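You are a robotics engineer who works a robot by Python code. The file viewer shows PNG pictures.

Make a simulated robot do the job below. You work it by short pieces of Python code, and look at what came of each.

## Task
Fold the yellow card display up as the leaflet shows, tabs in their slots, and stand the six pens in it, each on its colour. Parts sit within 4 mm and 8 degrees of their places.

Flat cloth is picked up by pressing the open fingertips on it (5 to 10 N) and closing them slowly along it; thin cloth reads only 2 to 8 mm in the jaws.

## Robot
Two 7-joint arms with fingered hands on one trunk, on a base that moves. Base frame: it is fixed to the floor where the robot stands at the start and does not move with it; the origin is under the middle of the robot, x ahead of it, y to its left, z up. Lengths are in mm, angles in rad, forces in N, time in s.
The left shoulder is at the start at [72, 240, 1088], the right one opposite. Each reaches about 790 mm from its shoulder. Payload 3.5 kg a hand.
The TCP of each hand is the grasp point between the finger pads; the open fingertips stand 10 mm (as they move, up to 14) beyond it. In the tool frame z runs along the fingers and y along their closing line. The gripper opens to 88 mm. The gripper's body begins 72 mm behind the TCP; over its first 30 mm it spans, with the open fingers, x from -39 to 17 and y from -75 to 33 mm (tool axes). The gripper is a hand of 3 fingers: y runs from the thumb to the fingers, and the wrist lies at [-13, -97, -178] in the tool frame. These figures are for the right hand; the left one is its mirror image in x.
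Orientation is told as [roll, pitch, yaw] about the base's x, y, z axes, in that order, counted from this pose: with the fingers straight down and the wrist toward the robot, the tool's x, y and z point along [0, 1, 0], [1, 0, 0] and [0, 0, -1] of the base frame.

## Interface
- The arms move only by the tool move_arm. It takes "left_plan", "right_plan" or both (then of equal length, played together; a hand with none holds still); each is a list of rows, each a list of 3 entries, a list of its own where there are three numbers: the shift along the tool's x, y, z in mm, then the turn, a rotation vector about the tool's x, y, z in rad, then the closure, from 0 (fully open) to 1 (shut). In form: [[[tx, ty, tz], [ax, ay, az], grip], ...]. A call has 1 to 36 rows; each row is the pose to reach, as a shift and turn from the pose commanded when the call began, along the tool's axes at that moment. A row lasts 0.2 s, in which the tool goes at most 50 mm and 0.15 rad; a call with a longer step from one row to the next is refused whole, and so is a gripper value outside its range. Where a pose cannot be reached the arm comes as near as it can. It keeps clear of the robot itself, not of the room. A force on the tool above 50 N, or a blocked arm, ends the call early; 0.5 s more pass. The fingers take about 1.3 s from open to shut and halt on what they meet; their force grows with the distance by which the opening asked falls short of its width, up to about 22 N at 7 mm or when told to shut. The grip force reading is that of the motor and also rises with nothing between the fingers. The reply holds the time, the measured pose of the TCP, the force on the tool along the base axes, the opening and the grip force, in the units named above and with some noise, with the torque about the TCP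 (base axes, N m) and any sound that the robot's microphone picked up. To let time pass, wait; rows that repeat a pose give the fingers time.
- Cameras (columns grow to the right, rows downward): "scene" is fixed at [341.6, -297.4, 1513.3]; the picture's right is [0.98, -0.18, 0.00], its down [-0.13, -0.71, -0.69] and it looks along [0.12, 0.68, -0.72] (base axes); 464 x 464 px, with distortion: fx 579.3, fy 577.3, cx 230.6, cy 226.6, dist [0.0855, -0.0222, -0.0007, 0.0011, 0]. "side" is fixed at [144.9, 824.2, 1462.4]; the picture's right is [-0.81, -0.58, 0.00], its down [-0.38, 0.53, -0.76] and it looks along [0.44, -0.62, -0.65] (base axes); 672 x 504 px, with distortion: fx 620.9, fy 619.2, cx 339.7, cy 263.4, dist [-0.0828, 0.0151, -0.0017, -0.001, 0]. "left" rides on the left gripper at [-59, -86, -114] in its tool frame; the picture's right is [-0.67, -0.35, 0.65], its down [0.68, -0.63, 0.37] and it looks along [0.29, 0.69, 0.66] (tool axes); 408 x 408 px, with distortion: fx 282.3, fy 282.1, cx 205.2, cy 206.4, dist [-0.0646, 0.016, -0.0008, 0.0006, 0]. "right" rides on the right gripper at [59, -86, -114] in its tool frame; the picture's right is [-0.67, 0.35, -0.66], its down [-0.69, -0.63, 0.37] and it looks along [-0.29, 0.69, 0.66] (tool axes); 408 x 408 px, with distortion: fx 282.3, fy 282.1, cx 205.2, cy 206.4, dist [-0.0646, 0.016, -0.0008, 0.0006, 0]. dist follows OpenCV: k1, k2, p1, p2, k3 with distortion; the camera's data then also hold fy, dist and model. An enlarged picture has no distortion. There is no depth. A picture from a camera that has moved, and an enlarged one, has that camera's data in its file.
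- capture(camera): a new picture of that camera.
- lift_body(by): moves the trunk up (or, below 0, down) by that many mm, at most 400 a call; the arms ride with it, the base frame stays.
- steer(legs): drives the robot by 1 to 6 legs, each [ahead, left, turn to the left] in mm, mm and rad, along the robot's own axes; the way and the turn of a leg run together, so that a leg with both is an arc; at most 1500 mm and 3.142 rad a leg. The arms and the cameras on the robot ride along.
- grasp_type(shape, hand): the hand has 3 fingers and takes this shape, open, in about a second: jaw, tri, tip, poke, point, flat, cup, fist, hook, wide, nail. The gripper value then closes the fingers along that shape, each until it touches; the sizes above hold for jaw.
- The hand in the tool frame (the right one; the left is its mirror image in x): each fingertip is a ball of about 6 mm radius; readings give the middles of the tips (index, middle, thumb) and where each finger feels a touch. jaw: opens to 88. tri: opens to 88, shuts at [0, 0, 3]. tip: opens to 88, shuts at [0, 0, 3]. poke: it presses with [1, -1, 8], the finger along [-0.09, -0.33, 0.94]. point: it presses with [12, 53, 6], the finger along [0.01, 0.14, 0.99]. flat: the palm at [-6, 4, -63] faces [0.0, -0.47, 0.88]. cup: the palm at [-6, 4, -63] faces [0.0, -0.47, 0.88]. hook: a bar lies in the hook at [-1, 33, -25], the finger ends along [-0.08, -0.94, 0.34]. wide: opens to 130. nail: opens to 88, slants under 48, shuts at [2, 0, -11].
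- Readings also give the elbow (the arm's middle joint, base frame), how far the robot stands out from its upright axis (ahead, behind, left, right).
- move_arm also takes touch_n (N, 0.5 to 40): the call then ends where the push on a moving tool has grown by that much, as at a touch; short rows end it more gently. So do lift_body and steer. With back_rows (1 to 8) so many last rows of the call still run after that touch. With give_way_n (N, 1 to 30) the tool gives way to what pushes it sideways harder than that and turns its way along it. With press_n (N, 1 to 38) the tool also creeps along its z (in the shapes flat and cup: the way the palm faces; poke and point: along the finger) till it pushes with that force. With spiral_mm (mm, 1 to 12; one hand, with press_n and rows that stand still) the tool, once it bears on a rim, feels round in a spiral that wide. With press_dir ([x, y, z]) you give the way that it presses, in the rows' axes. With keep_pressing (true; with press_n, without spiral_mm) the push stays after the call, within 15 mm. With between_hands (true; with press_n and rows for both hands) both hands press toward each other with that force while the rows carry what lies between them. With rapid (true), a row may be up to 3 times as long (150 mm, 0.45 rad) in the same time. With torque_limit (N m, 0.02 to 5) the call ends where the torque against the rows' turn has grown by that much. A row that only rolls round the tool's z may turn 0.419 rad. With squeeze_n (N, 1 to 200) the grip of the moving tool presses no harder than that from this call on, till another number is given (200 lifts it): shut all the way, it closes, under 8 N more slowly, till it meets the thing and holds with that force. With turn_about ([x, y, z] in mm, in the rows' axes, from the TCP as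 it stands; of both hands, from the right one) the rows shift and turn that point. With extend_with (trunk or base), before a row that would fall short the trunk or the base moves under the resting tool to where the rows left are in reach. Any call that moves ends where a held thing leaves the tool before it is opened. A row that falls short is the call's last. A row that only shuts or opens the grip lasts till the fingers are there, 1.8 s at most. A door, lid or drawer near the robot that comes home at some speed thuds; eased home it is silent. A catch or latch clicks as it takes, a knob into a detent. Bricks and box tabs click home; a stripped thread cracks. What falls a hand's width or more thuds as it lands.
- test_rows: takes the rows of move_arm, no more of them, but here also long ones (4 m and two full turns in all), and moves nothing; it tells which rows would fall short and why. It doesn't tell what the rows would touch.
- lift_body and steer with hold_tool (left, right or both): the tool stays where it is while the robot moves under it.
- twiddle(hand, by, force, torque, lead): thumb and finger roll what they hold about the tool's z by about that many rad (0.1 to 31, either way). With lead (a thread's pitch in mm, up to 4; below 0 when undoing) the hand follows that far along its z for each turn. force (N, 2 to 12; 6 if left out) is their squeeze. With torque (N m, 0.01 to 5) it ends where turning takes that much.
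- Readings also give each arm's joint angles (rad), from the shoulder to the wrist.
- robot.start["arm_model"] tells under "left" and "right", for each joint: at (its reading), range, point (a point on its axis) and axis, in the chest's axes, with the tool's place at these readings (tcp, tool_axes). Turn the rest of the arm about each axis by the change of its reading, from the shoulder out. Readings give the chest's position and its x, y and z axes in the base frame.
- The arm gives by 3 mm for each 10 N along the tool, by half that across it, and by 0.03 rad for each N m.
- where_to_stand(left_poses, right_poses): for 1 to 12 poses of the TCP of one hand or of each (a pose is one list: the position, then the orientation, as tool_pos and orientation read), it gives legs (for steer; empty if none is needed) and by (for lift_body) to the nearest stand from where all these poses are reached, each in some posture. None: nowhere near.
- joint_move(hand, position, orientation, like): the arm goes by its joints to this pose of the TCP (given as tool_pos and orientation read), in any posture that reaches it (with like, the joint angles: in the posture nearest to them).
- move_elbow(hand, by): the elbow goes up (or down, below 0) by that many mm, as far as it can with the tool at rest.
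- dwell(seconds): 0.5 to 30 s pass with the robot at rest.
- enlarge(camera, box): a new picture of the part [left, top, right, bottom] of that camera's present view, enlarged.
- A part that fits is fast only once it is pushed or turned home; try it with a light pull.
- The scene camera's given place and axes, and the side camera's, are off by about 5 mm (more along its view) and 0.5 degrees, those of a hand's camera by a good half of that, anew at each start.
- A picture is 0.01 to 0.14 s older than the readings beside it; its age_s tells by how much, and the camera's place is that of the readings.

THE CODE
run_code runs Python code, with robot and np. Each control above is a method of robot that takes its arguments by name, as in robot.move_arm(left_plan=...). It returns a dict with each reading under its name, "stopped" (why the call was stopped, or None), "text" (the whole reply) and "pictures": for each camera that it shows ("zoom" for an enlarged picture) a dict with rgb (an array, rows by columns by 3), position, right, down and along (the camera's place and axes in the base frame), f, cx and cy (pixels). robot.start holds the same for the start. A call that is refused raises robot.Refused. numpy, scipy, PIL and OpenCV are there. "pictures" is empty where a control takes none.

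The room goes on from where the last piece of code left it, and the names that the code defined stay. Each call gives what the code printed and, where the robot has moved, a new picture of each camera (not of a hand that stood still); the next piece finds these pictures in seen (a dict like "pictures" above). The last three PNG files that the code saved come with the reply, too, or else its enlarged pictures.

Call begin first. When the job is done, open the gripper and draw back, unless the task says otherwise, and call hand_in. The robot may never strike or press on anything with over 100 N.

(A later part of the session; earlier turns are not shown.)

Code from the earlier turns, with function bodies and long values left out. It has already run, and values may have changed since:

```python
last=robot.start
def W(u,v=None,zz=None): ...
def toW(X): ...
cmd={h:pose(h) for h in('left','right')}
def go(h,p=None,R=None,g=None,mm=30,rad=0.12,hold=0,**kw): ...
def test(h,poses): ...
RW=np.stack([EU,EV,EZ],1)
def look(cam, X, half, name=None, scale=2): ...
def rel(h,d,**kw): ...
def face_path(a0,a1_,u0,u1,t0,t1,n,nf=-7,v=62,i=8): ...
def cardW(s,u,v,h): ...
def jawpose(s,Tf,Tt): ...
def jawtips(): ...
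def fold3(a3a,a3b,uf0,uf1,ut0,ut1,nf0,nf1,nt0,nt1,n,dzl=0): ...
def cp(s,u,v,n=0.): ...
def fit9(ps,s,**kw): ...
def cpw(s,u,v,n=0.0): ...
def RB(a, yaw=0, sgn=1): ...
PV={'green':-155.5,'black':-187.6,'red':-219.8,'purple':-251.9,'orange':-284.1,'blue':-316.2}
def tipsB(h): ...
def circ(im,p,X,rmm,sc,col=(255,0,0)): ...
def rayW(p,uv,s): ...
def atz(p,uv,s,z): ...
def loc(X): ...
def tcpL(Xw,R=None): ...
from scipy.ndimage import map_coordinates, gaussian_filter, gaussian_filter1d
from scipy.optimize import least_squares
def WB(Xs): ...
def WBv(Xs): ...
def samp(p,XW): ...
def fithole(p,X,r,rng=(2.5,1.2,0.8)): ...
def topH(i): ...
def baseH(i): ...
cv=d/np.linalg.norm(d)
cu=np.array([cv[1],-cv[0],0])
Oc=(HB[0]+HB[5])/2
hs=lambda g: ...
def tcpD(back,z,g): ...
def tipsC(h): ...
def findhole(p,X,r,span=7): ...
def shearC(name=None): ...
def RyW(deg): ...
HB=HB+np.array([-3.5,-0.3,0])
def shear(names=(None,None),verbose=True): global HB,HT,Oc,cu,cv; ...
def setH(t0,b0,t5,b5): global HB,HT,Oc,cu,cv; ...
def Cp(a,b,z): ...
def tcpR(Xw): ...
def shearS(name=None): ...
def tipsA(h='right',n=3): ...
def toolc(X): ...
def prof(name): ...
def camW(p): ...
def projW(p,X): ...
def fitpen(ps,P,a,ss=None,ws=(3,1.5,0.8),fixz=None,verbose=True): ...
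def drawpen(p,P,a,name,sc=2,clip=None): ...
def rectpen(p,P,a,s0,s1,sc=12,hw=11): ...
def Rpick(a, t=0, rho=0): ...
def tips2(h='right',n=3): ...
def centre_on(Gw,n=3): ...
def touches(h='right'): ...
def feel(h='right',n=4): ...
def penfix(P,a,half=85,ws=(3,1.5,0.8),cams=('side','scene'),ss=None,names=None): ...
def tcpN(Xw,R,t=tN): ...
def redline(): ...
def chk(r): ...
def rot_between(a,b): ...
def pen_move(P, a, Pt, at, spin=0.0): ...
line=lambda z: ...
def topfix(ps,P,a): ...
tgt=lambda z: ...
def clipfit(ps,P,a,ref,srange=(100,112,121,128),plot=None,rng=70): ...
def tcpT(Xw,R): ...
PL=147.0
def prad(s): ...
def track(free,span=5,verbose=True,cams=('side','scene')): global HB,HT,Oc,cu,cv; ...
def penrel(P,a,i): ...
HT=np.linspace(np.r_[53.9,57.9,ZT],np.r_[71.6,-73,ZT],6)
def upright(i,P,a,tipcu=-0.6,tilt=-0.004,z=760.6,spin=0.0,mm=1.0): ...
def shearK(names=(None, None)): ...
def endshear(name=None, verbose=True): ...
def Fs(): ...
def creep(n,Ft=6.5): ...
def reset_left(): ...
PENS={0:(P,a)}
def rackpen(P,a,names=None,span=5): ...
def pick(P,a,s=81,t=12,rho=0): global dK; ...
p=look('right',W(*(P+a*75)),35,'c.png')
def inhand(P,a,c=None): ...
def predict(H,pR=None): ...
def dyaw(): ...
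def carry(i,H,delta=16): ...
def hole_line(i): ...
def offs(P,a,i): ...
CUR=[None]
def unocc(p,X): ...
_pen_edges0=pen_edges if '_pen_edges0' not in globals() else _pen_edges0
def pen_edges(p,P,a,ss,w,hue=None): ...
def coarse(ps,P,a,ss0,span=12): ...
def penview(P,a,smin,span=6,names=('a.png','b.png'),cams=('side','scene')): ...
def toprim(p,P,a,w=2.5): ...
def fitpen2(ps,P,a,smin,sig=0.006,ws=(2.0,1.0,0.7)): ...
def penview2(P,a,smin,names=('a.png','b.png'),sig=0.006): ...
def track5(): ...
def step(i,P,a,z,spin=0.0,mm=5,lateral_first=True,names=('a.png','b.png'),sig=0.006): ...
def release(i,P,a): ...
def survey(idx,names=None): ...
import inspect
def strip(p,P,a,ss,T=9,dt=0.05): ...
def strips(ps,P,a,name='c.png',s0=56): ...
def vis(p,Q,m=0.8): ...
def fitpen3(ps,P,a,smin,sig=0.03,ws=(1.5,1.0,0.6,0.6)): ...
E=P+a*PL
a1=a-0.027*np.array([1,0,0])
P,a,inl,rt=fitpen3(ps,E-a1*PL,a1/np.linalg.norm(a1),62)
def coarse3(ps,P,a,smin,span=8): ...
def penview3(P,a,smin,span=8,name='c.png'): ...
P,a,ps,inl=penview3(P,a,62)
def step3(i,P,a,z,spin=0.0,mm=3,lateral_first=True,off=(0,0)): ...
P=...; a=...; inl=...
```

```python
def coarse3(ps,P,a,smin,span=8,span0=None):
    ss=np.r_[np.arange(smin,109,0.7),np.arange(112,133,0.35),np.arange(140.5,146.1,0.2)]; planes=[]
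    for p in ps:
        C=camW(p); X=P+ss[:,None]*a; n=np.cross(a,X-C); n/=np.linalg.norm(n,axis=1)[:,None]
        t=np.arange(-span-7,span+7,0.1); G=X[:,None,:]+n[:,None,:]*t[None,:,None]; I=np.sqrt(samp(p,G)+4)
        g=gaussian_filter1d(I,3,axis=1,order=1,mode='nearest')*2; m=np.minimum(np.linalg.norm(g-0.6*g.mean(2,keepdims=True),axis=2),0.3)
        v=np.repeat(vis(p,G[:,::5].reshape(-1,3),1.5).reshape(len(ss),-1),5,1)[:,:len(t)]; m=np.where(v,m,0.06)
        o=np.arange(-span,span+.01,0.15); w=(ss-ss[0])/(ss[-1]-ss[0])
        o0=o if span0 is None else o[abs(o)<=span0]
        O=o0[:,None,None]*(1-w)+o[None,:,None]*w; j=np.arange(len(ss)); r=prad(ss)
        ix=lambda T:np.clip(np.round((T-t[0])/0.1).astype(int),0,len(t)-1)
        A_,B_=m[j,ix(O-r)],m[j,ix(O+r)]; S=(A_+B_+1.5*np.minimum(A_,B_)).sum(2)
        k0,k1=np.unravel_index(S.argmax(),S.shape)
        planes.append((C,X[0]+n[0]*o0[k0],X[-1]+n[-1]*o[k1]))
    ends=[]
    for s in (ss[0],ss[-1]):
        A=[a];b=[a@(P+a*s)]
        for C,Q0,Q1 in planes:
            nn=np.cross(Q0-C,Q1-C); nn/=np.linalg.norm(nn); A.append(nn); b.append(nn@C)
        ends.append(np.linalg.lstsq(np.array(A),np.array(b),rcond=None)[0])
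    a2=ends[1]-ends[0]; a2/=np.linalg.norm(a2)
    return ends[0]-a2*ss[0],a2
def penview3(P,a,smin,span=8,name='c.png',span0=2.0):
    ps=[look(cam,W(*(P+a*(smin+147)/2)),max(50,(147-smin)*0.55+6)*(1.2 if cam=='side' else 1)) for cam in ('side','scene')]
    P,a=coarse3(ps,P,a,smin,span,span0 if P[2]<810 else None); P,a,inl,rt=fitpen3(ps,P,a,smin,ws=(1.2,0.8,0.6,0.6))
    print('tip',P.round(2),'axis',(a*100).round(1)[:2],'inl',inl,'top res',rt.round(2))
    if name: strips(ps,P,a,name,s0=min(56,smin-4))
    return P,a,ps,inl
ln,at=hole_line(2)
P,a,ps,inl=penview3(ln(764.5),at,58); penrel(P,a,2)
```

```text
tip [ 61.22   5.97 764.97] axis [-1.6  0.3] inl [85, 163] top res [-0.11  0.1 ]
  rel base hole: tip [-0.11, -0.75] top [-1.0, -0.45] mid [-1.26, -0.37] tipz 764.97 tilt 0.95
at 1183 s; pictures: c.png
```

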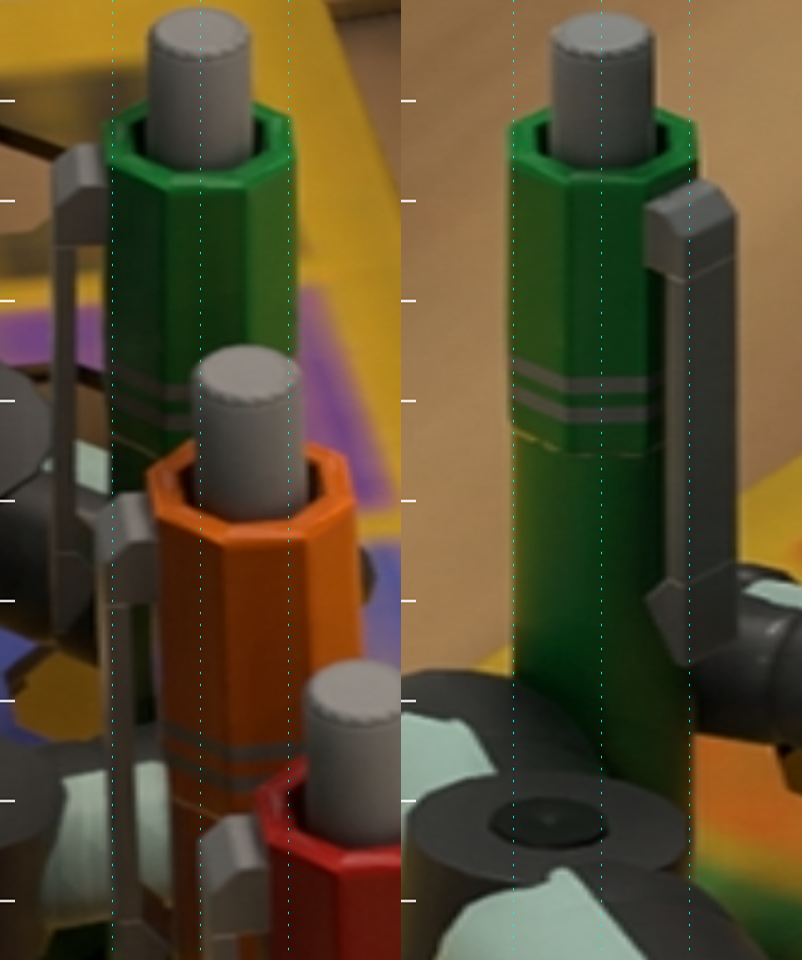

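```python
def check3(i,z):
    ln,at=hole_line(i)
    if i<5: track(list(range(i+1,6)),span=3,verbose=False)
    P,a,ps,inl=penview3(ln(z),at,max(2,822-z)); penrel(P,a,i)
    cl=clipfit(ps,P,a,-cu); print('  clip',cl[0],cl[2],'touch',last.get('right_touch'),last['right_fingertips'],'F',Fs()[1],'disp',Oc[:2].round(2),round(dyaw(),2))
    return P,a,cl,inl
def down(i,P,a,z):
    tipb=P+a*(762-P[2])/a[2]; d=HB[i]-tipb; d[2]=0
    chk(rel('right',d,mm=1.5,hold=1))
    chk(rel('right',a*(z-P[2]),mm=1.5,hold=2,touch_n=4))
    return check3(i,z)
P,a,cl,inl=down(2,P,a,760.7)
```

```text
tip [ 61.77   7.07 760.4 ] axis [-1.8 -0.1] inl [79, 126] top res [-0.06  0.06]
  rel base hole: tip [0.51, 0.41] top [-0.5, 0.49] mid [-0.79, 0.51] tipz 760.40 tilt 1.02
  clip 11.5 [34.  5.] touch [[0.9, 3.9, 3.6], None, [1.1, -6.9, 2.5]] [[0.8, 6.8, 3.6], [-7.7, -1.7, -48.0], [1.3, -10.4, 2.9]] F [0.3, 0.1, -1.3] disp [63.12 -6.43] 7.9
at 1184 s; pictures: scene, right, side, c.png
```

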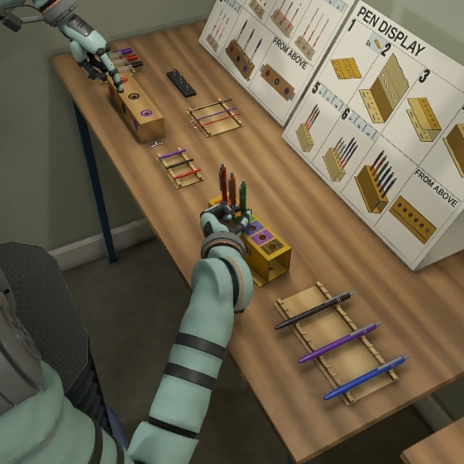

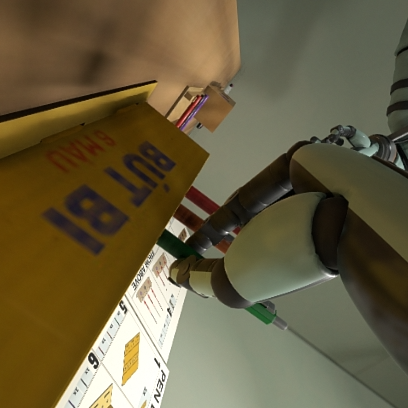

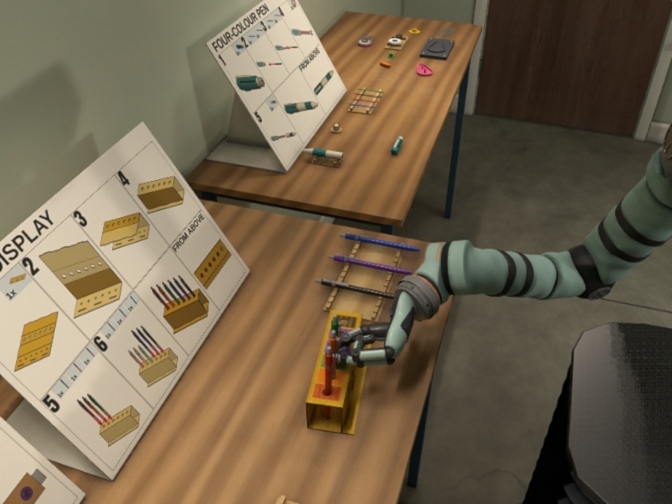

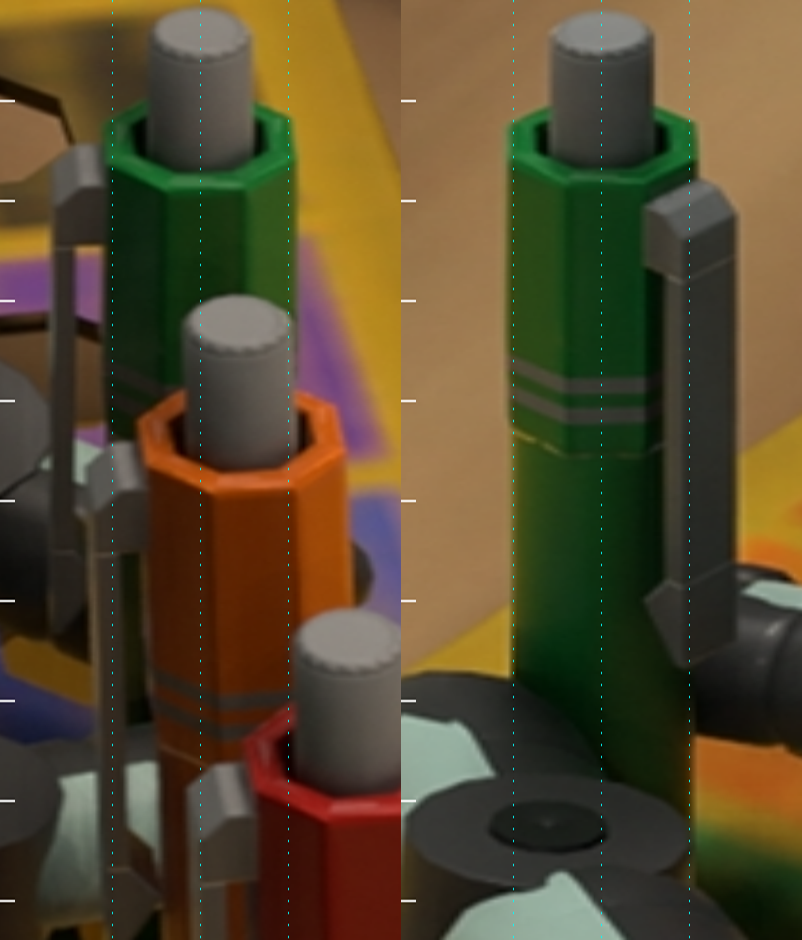

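```python
for j in (0,1):
    Pj,aj=PENS[j]; pj=[look(cam,W(*(Pj+aj*112)),50) for cam in ('side','scene')]
    c_=clipfit(pj,Pj,aj,-cu); print(j,c_[0],c_[2])
p1,R1=pen_move(P,a,P,a,-3.0); chk(go('right',p1,R1,mm=2,rad=0.02,hold=2))
P,a,cl,inl=check3(2,760.5)
```

```text
0 2.0 [ 1.  -8.5]
1 -8.0 [-20.5  -7.5]
tip [ 61.12   7.85 761.21] axis [-1.8 -0.2] inl [72, 148] top res [-0.1   0.09]
  rel base hole: tip [-0.0, 1.14] top [-1.04, 1.16] mid [-1.32, 1.16] tipz 761.21 tilt 1.04
  clip 10.5 [-9.  1.] touch [[1.1, 4.2, 3.5], None, [1.5, -5.9, 2.7]] [[0.8, 6.8, 3.6], [-7.7, -1.7, -48.0], [1.3, -10.4, 2.9]] F [1.2, -1.0, 0.5] disp [63.09 -6.31] 7.9
at 1185 s; pictures: scene, side, c.png
```

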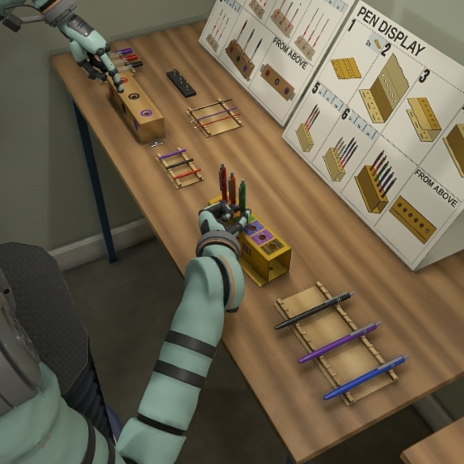

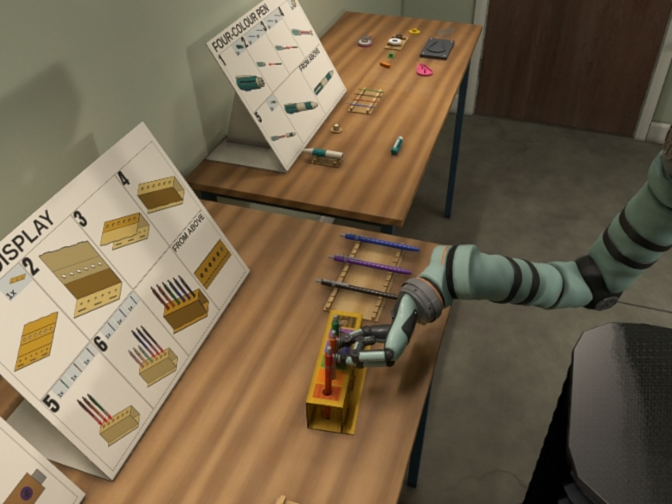

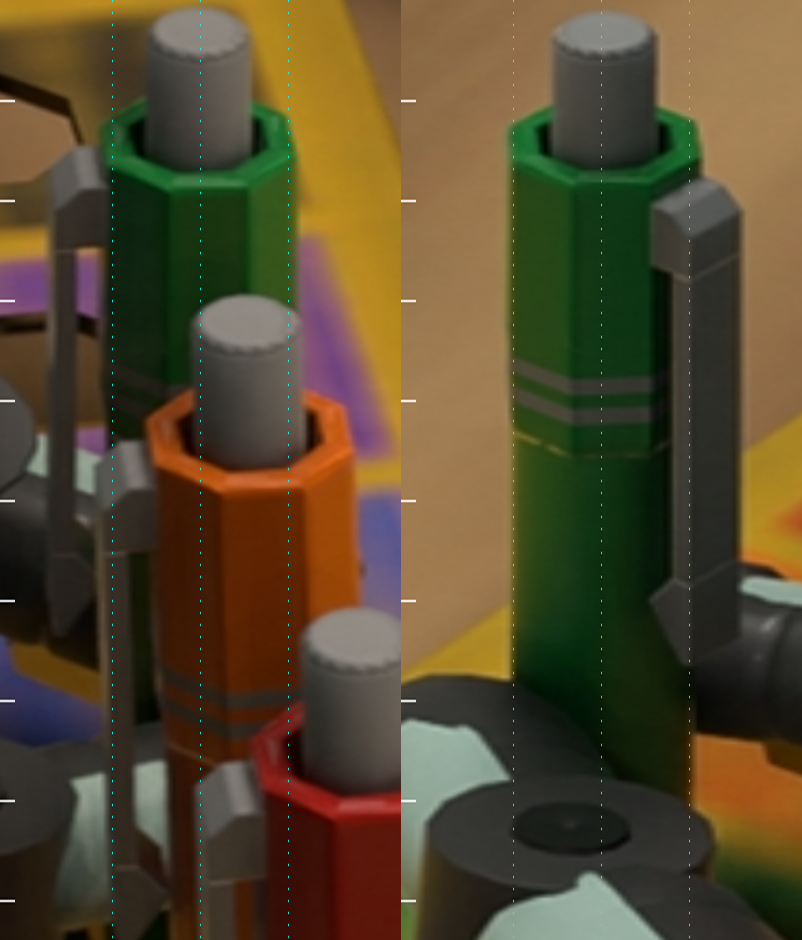

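```python
chk(rel('right',-cv*0.7+[0,0,-0.7],mm=1,hold=2))
release(2,P,a)
go('right',W(95,-198,890),RB(-12))
def survey3(idx,name='c.png',free=None):
    if free is None: free=list(range(max(PENS)+1,6))
    if free: track(free,span=4)
    for j in idx:
        CUR[0]=j; P0=np.r_[(HB[j]+cu*0.4)[:2],760.2]; a0=np.array([0,0,1.])-0.03*cu; a0/=np.linalg.norm(a0)
        print(j,end=' '); P,a,ps,inl=penview3(P0,a0,62,span=9,name=name if j==idx[-1] else None,span0=3.0)
        penrel(P,a,j); cl=clipfit(ps,P,a,-cu); print('  clip',cl[0],cl[2]); PENS[j]=(P,a)
    CUR[0]=None
survey3([0,1,2])
```

```text
None 10.8 [[1.1, 13.2, 4.2], [-6.8, -4.4, -41.0], [0.4, -13.7, 3.3]]
display [63.1  -6.43] yaw 7.92 n 3 maxres 0.18
0 tip [ 54.58  57.68 760.03] axis [-3.8  1.7] inl [166, 161] top res [-0.09  0.07]
  rel base hole: tip [0.36, -1.06] top [-1.66, 0.2] mid [-2.23, 0.55] tipz 760.03 tilt 2.39
  clip 1.0 [5.5 0. ]
1 tip [ 58.04  31.77 760.12] axis [-3.8  0.9] inl [117, 164] top res [-0.  0.]
  rel base hole: tip [0.22, -0.91] top [-1.88, -0.1] mid [-2.46, 0.12] tipz 760.12 tilt 2.25
  clip 2.5 [3. 2.]
2 tip [ 60.94   6.73 760.12] axis [-2.7 -0.1] inl [60, 186] top res [ 0.01 -0.  ]
  rel base hole: tip [-0.35, 0.19] top [-1.89, 0.33] mid [-2.32, 0.37] tipz 760.12 tilt 1.55
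  clip 10.5 [10.5  2.5]
at 1195 s; pictures: scene, right, side, c.png
```

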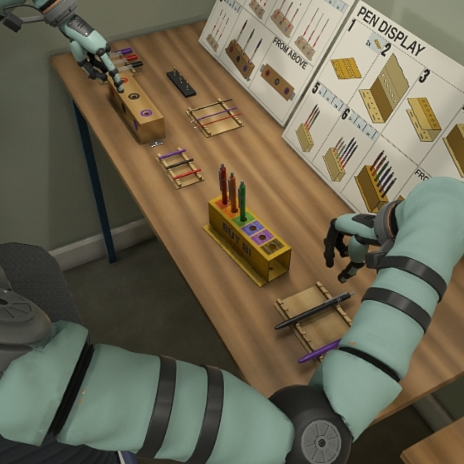

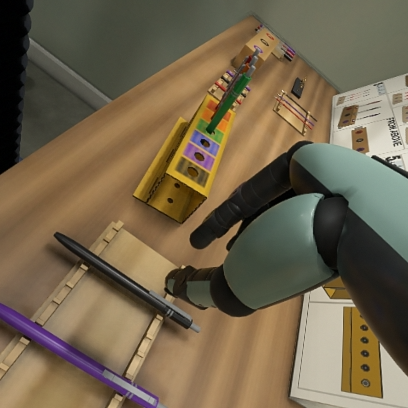

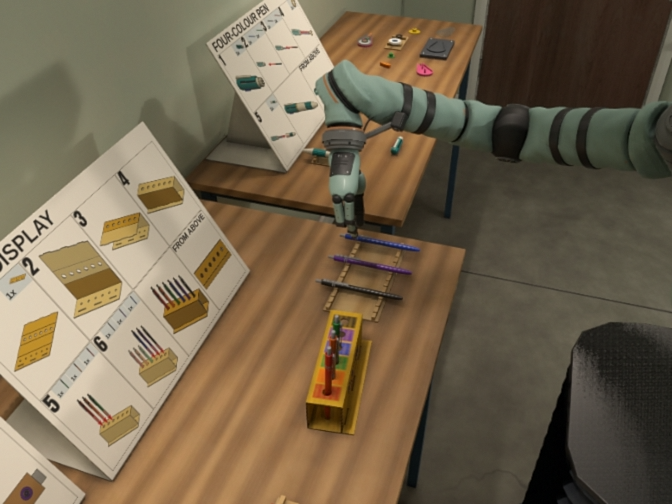

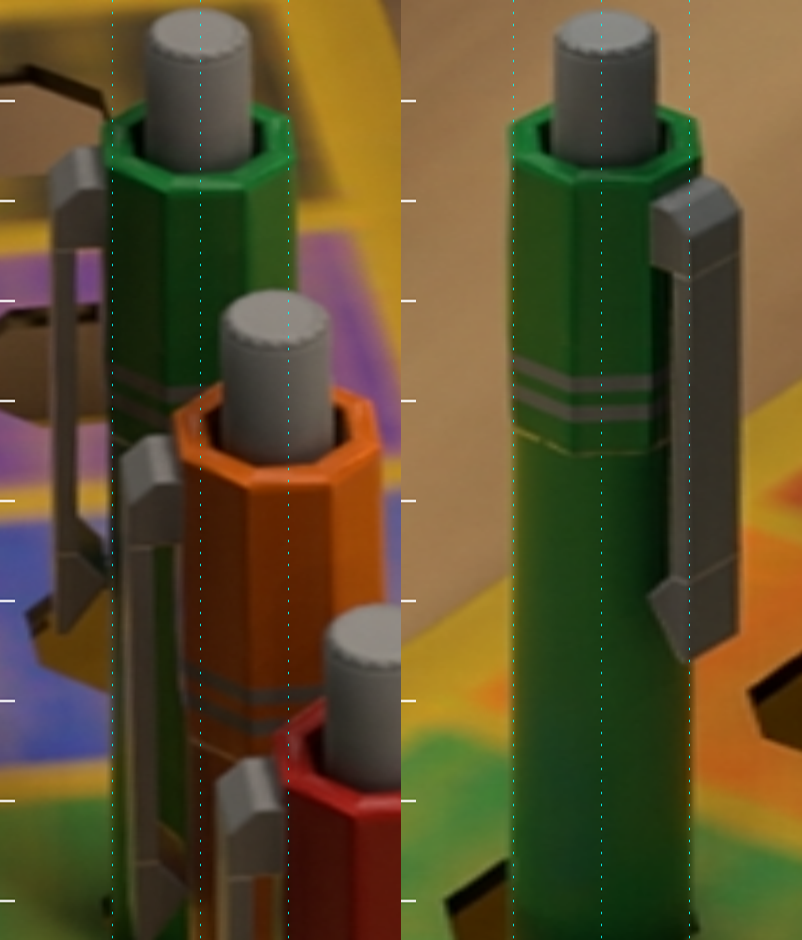

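```python
print(PV)
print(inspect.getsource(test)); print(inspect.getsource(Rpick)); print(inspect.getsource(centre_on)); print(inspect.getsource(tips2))
P,a=PV['blue'][:2]
p=look('side',W(*(P+a*74)),100); drawpen(p,P,a,'a.png',1.5)
```

```text
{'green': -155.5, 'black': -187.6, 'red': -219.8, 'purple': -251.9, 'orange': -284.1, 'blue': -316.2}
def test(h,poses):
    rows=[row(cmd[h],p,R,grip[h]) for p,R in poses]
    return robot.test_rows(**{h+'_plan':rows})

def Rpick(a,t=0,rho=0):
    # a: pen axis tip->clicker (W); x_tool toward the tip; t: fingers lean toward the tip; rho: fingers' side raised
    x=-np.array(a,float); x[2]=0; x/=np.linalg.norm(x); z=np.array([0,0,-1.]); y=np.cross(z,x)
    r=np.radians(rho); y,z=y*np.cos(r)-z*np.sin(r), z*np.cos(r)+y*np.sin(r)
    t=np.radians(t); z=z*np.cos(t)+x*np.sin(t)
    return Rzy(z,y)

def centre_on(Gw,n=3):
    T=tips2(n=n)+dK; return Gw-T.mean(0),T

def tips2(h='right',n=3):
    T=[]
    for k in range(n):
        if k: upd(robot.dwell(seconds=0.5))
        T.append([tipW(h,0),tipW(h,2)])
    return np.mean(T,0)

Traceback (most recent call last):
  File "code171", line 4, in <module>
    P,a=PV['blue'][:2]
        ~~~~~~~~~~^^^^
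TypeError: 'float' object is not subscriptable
at 1195 s; pictures: none, as the robot has not moved
```

```python
P=np.array([10.7,PV['blue'],776.4]); a=np.array([1.,0,0])
p=look('side',W(*(P+a*74)),100); drawpen(p,P,a,'a.png',1.5,np.array([0,0,1.]))
Rk=Rpick(a,12,0); G=P+a*80
print(test('right',[(tcpT(G+[0,0,60],Rk),Rk),(tcpT(G,Rk),Rk)])['text'])
```

```text
every row is in reach
right fingertips at the last pose, as now bent (base frame): [[605.0, 94.0, 775.0], [626.0, 83.0, 817.0], [615.0, 66.0, 776.0]]
at 1195 s; pictures: scene, side, a.png
```

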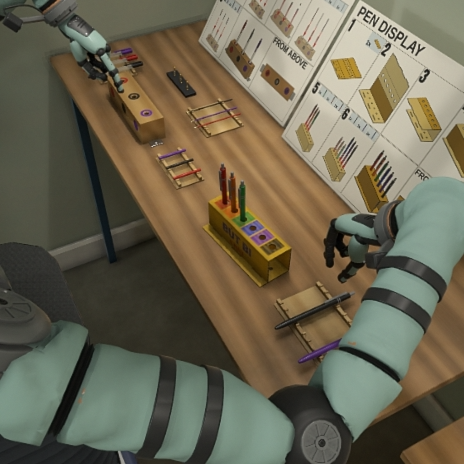

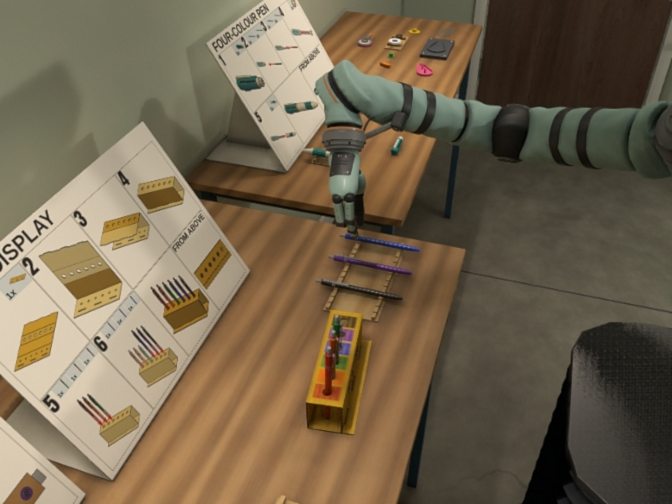

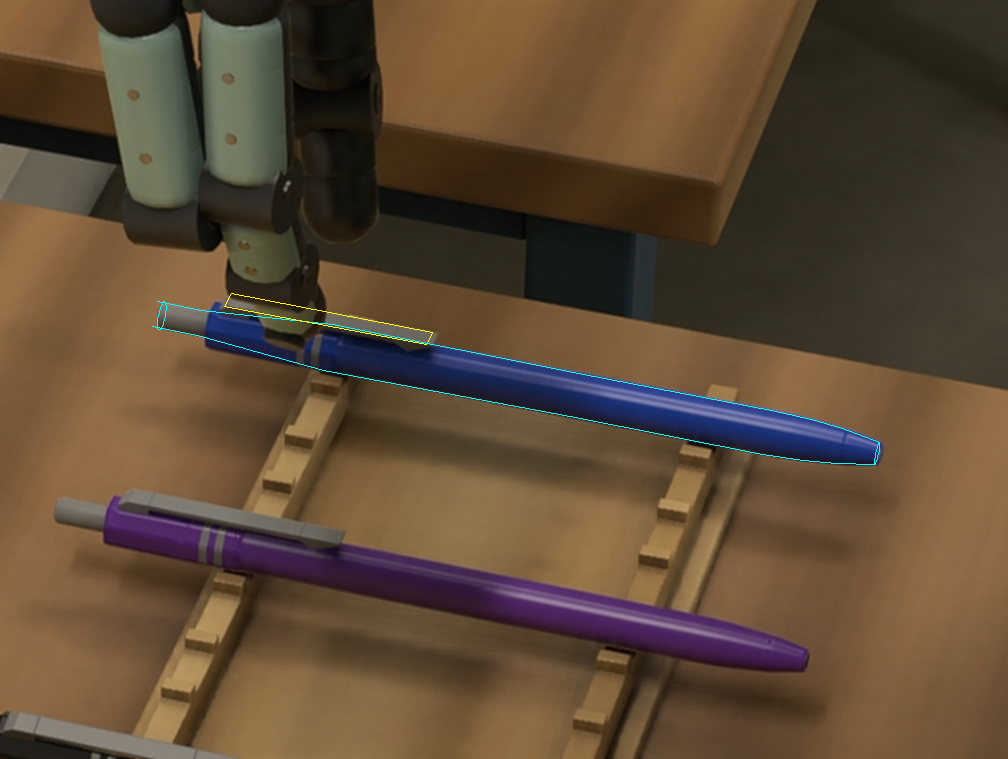

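```python
f=pick(P+[0,0,-0.3],a,s=80)
P,a,cl,inl=rackpen(P+[0,0,4],a,('a.png','b.png')); print(P,a,inl)
```

```text
err [ 1.2 -0.4  0.7] None
err [-0.8 -0.6  0.3]
t 1205.8 touch [[1.2, 4.0, 3.2], [1.0, -5.3, 2.0]] tips [[2.0, 7.9, 4.0], [-0.6, -10.2, 3.3]] dz [-0.9  -1.32] w 1.9 gf 5.1
pen tip [  10.73 -322.75  783.75] axis [ 1.    0.06 -0.03] inl [122, 105] med 0.05
clip -30.5 [ 38.5 -67.5]
[  10.73 -322.75  783.75] [ 1.    0.06 -0.03] [122, 105]
at 1206 s; pictures: scene, right, side, a.png, b.png
```

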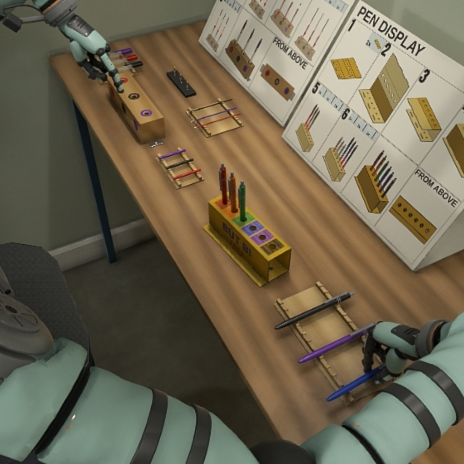

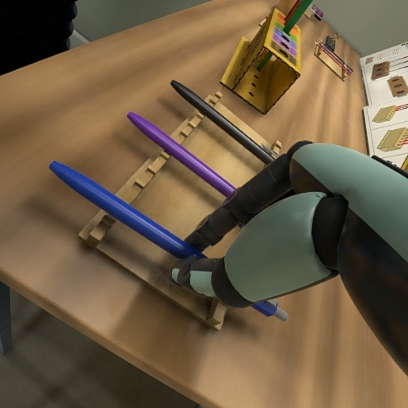

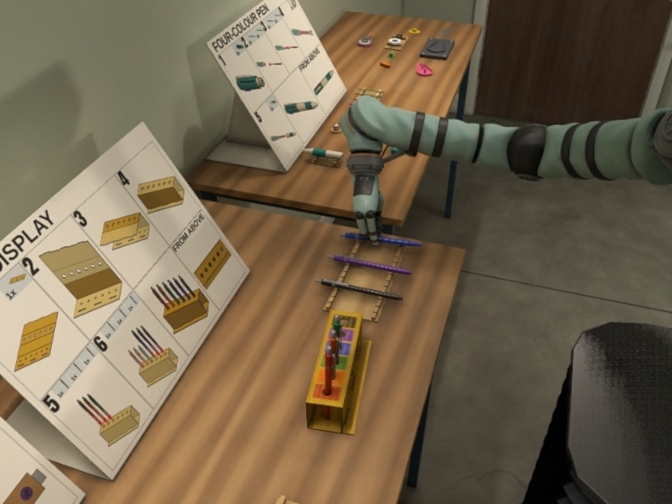

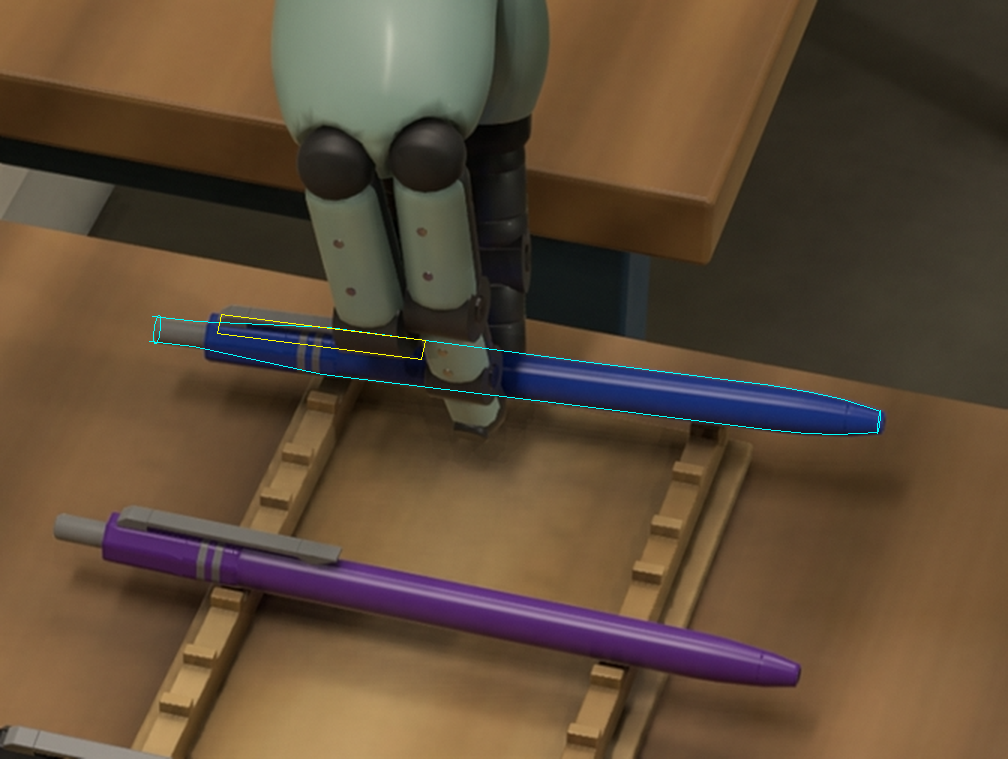

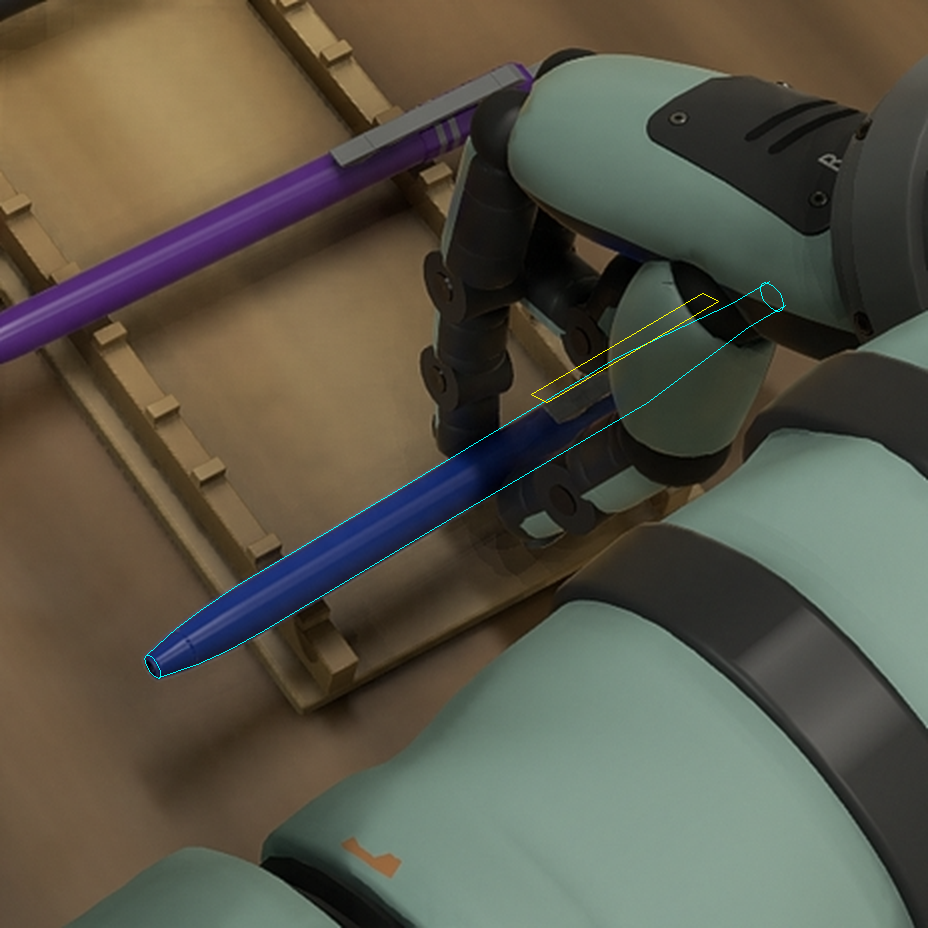

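```python
def carry3(i,H,delta=16):
    chk(rel('right',[0,0,12],mm=4)); chk(rel('right',[0,0,100],mm=20))
    v=toW(cmd['right'][0])[1]
    chk(go('right',W(60,min(v+60,-170),945),RB(25,10),mm=20,rad=0.08))
    Ri=RB(78,dyaw()+delta); Rw=RW.T@Ri
    Pt=HT[i]+[0,0,16]; pos=lambda X:W(*(X-Rw@H[0]))
    chk(go('right',pos(Pt-cv*25+[0,0,20]),Ri,mm=20,rad=0.08))
    chk(go('right',pos(Pt-cv*6),Ri,mm=10,hold=2))
    print(last.get('right_touch'),last['right_fingertips'],last['right_grip_width'],last['right_joint angles'])
    P,a=predict(H); track(list(range(i+1,6)) if i<5 else [5])
    P,a,ps,inl=penview3(P,a,2,span=12); penrel(P,a,i); cl=clipfit(ps,P,a,-cu); print('clip',cl[0],cl[2])
    return P,a,cl,inl
f=feel(n=3)
P,a,cl,inl=rackpen(P,a,None,span=8)
H=inhand(P,a,None); print(H)
CUR[0]=3
P,a,cl,inl=carry3(3,H,delta=15)
```

```text
t 1206.8 touch [[1.1, 4.1, 2.9], [1.1, -4.9, 2.1]] tips [[1.5, 8.1, 3.9], [-0.6, -10.4, 3.5]] dz [-0.97 -1.4 ] w 1.9 gf 4.5
pen tip [  10.72 -322.71  783.71] axis [ 1.    0.06 -0.03] inl [122, 104] med 0.05
clip 38.5 [ 39.5 -70. ]
(array([ 79.83, -10.42,  18.05]), array([-0.98,  0.06, -0.18]), None)
[[2.2, 3.9, 2.2], None, [0.2, -5.2, 2.9]] [[1.4, 7.3, 4.1], [-7.1, -1.9, -48.0], [1.1, -9.0, 2.4]] 1.9 [0.487, 0.218, -0.3, 2.157, 1.169, -1.124, -1.51]
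display [63.07 -6.29] yaw 7.95 n 2 maxres 0.09
tip [ 58.27 -22.95 834.52] axis [0.3 4.3] inl [240, 175] top res [-0.15  0.12]
  rel base hole: tip [-7.69, -5.8] top [-7.2, -3.38] mid [-7.06, -2.71] tipz 834.52 tilt 2.48
clip 12.5 [-12.5  12.5]
at 1216 s; pictures: scene, right, side, c.png
```

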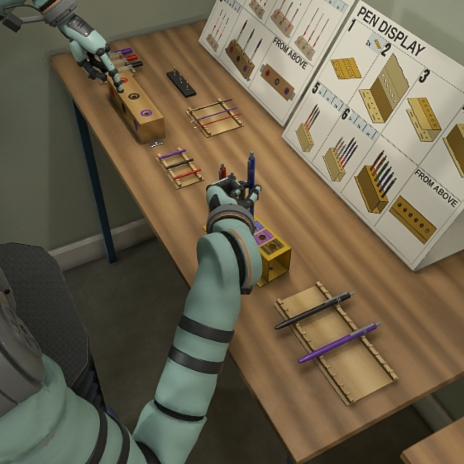

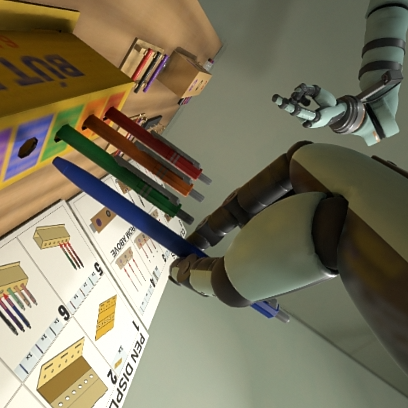

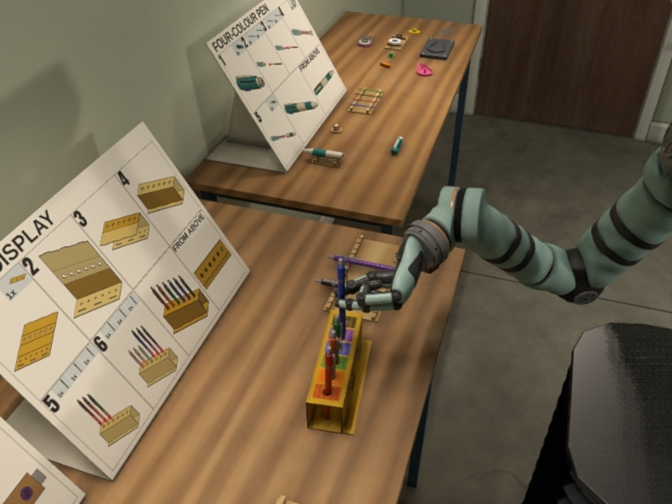

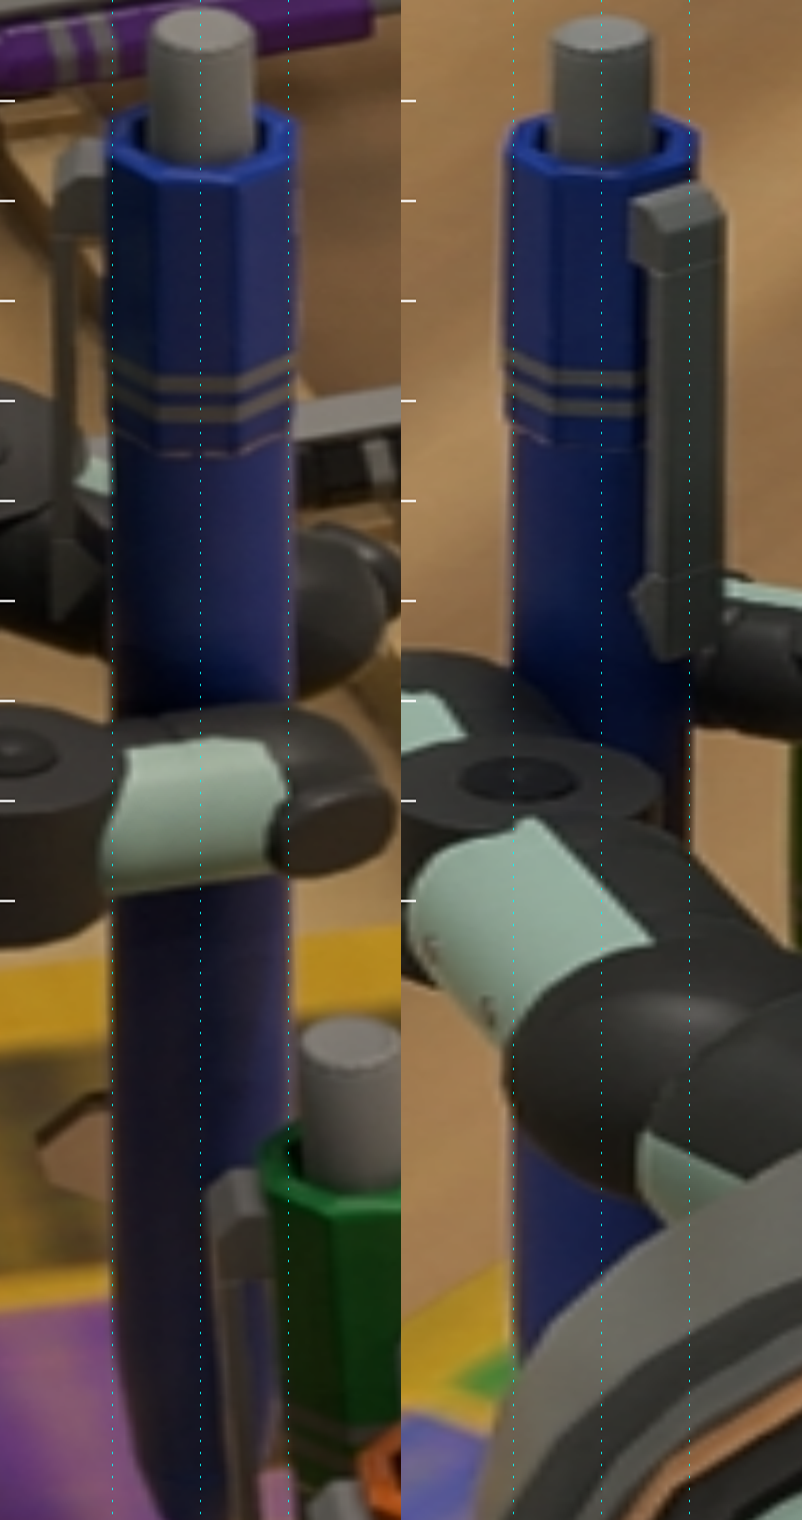

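```python
P,a,cl,inl=step3(3,P,a,825,mm=5); print(offs(P,a,3))
if offs(P,a,3)[0]<2.0 and min(inl)>60:
    P,a,cl,inl=step3(3,P,a,790,mm=5); print(offs(P,a,3))
```

```text
tip [ 64.2  -19.1  824.39] axis [-0.7  0.5] inl [164, 164] top res [-0.34  0.11]
  rel base hole: tip [-0.31, -0.06] top [-0.65, 0.27] mid [-0.74, 0.36] tipz 824.39 tilt 0.47
  clip 13.0 [35.5 13. ] touch [[2.1, 4.6, 1.9], None, [0.9, -5.1, 2.6]] [[1.4, 7.3, 4.1], [-7.1, -1.9, -48.0], [1.1, -9.0, 2.4]] F [-0.6, -1.0, -0.2] disp [63.11 -6.28] 7.91
(np.float64(0.30800445490277145), np.float64(0.3228778007096799))
tip [ 62.83 -12.75 790.06] axis [ 1.1 -4.9] inl [127, 87] top res [-1.68  0.03]
  rel base hole: tip [-1.3, 8.22] top [-1.04, 5.38] mid [-0.97, 4.59] tipz 790.06 tilt 2.86
  clip 24.5 [-12.   24.5] touch [[2.1, 3.7, 2.0], None, [0.8, -5.0, 1.8]] [[1.4, 7.3, 4.1], [-7.1, -1.9, -48.0], [1.1, -9.0, 2.4]] F [-0.9, -0.7, 0.3] disp [63.11 -6.28] 7.9
(np.float64(5.389775654724372), np.float64(8.274412877332319))
at 1220 s; pictures: scene, right, side, c.png
```

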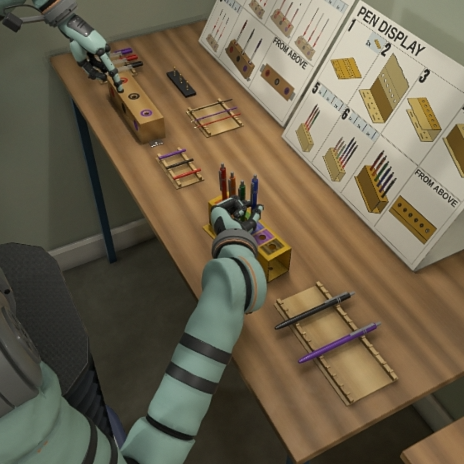

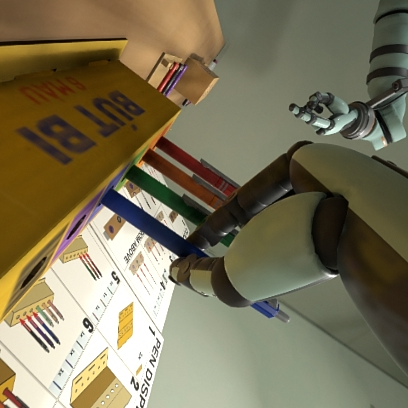

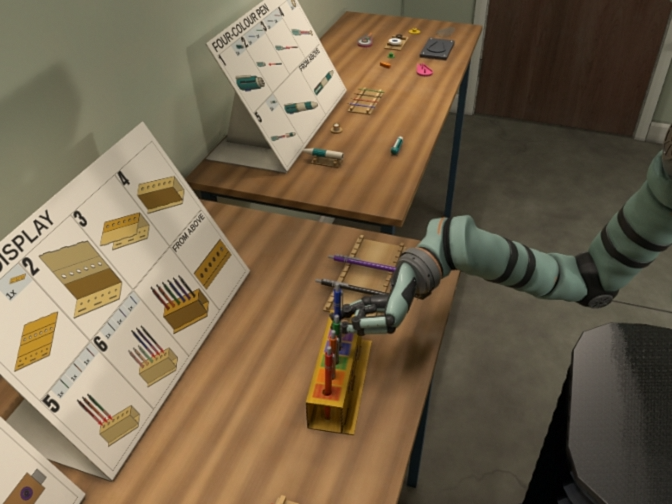

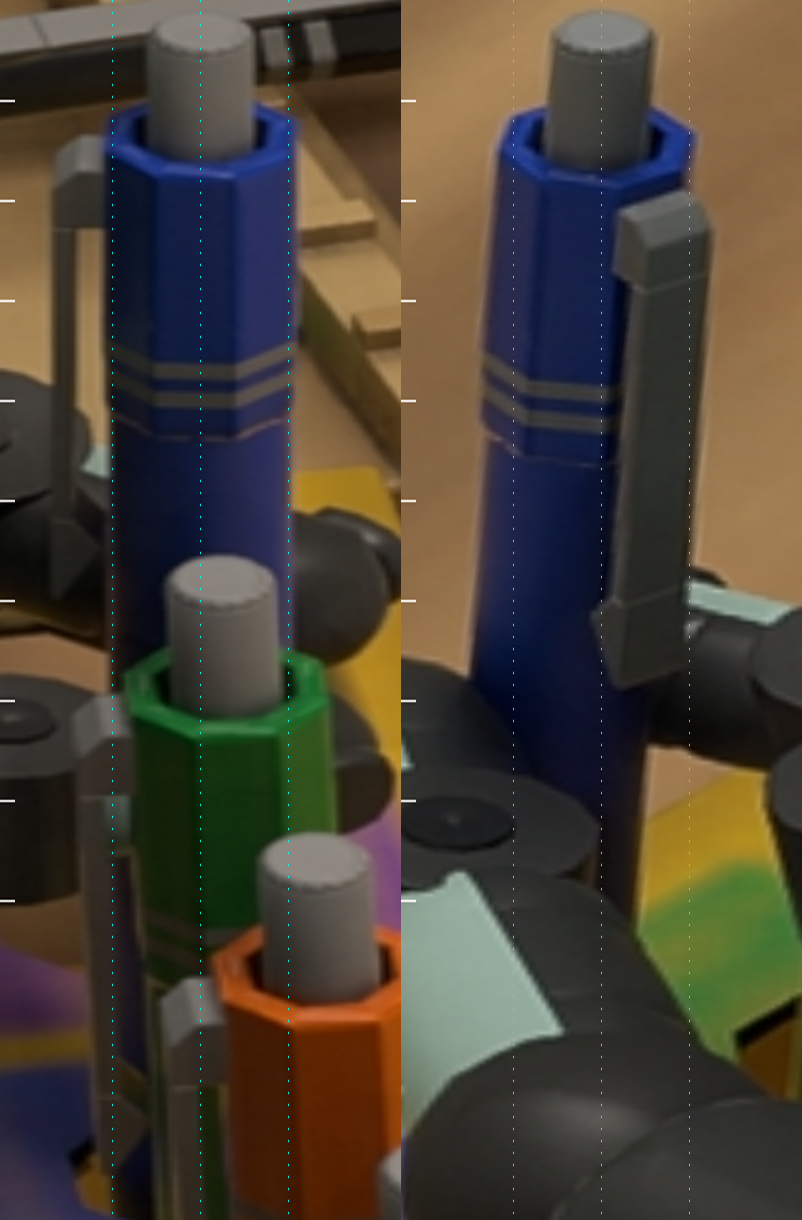

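```python
def check3(i,z,span=5):
    ln,at=hole_line(i)
    if i<5: track(list(range(i+1,6)),span=3,verbose=False)
    P,a,ps,inl=penview3(ln(z),at,66 if z<820 else 20,span=span,span0=2.5); penrel(P,a,i)
    cl=clipfit(ps,P,a,-cu); print('  clip',cl[0],cl[2],'touch',last.get('right_touch'),last['right_fingertips'],'F',Fs()[1],'disp',Oc[:2].round(2),round(dyaw(),2))
    return P,a,cl,inl
def step3(i,P,a,z,spin=0.0,mm=3,lateral_first=True):
    ln,at=hole_line(i)
    p0,R0=pen_move(P,a,ln(P[2]),at); p1,R1=pen_move(P,a,ln(z),at,spin)
    if lateral_first: chk(go('right',p0,R0,mm=3,rad=0.02))
    chk(go('right',p1,R1,mm=mm,rad=0.04,hold=2,**({'touch_n':4} if z<820 else {})))
    return check3(i,z)
P,a,cl,inl=check3(3,790); print(offs(P,a,3))
```

```text
tip [ 62.47 -13.04 789.9 ] axis [ 1.4 -4.7] inl [128, 79] top res [-1.79  0.02]
  rel base hole: tip [-1.8, 7.94] top [-1.35, 5.19] mid [-1.23, 4.41] tipz 789.90 tilt 2.80
  clip 24.5 [-12.5  24.5] touch [[2.1, 3.7, 2.0], None, [0.8, -5.0, 1.8]] [[1.4, 7.3, 4.1], [-7.1, -1.9, -48.0], [1.1, -9.0, 2.4]] F [-0.9, -0.7, 0.3] disp [63.12 -6.28] 7.89
(np.float64(5.235642339368235), np.float64(8.088970828074874))
at 1220 s; pictures: c.png
```

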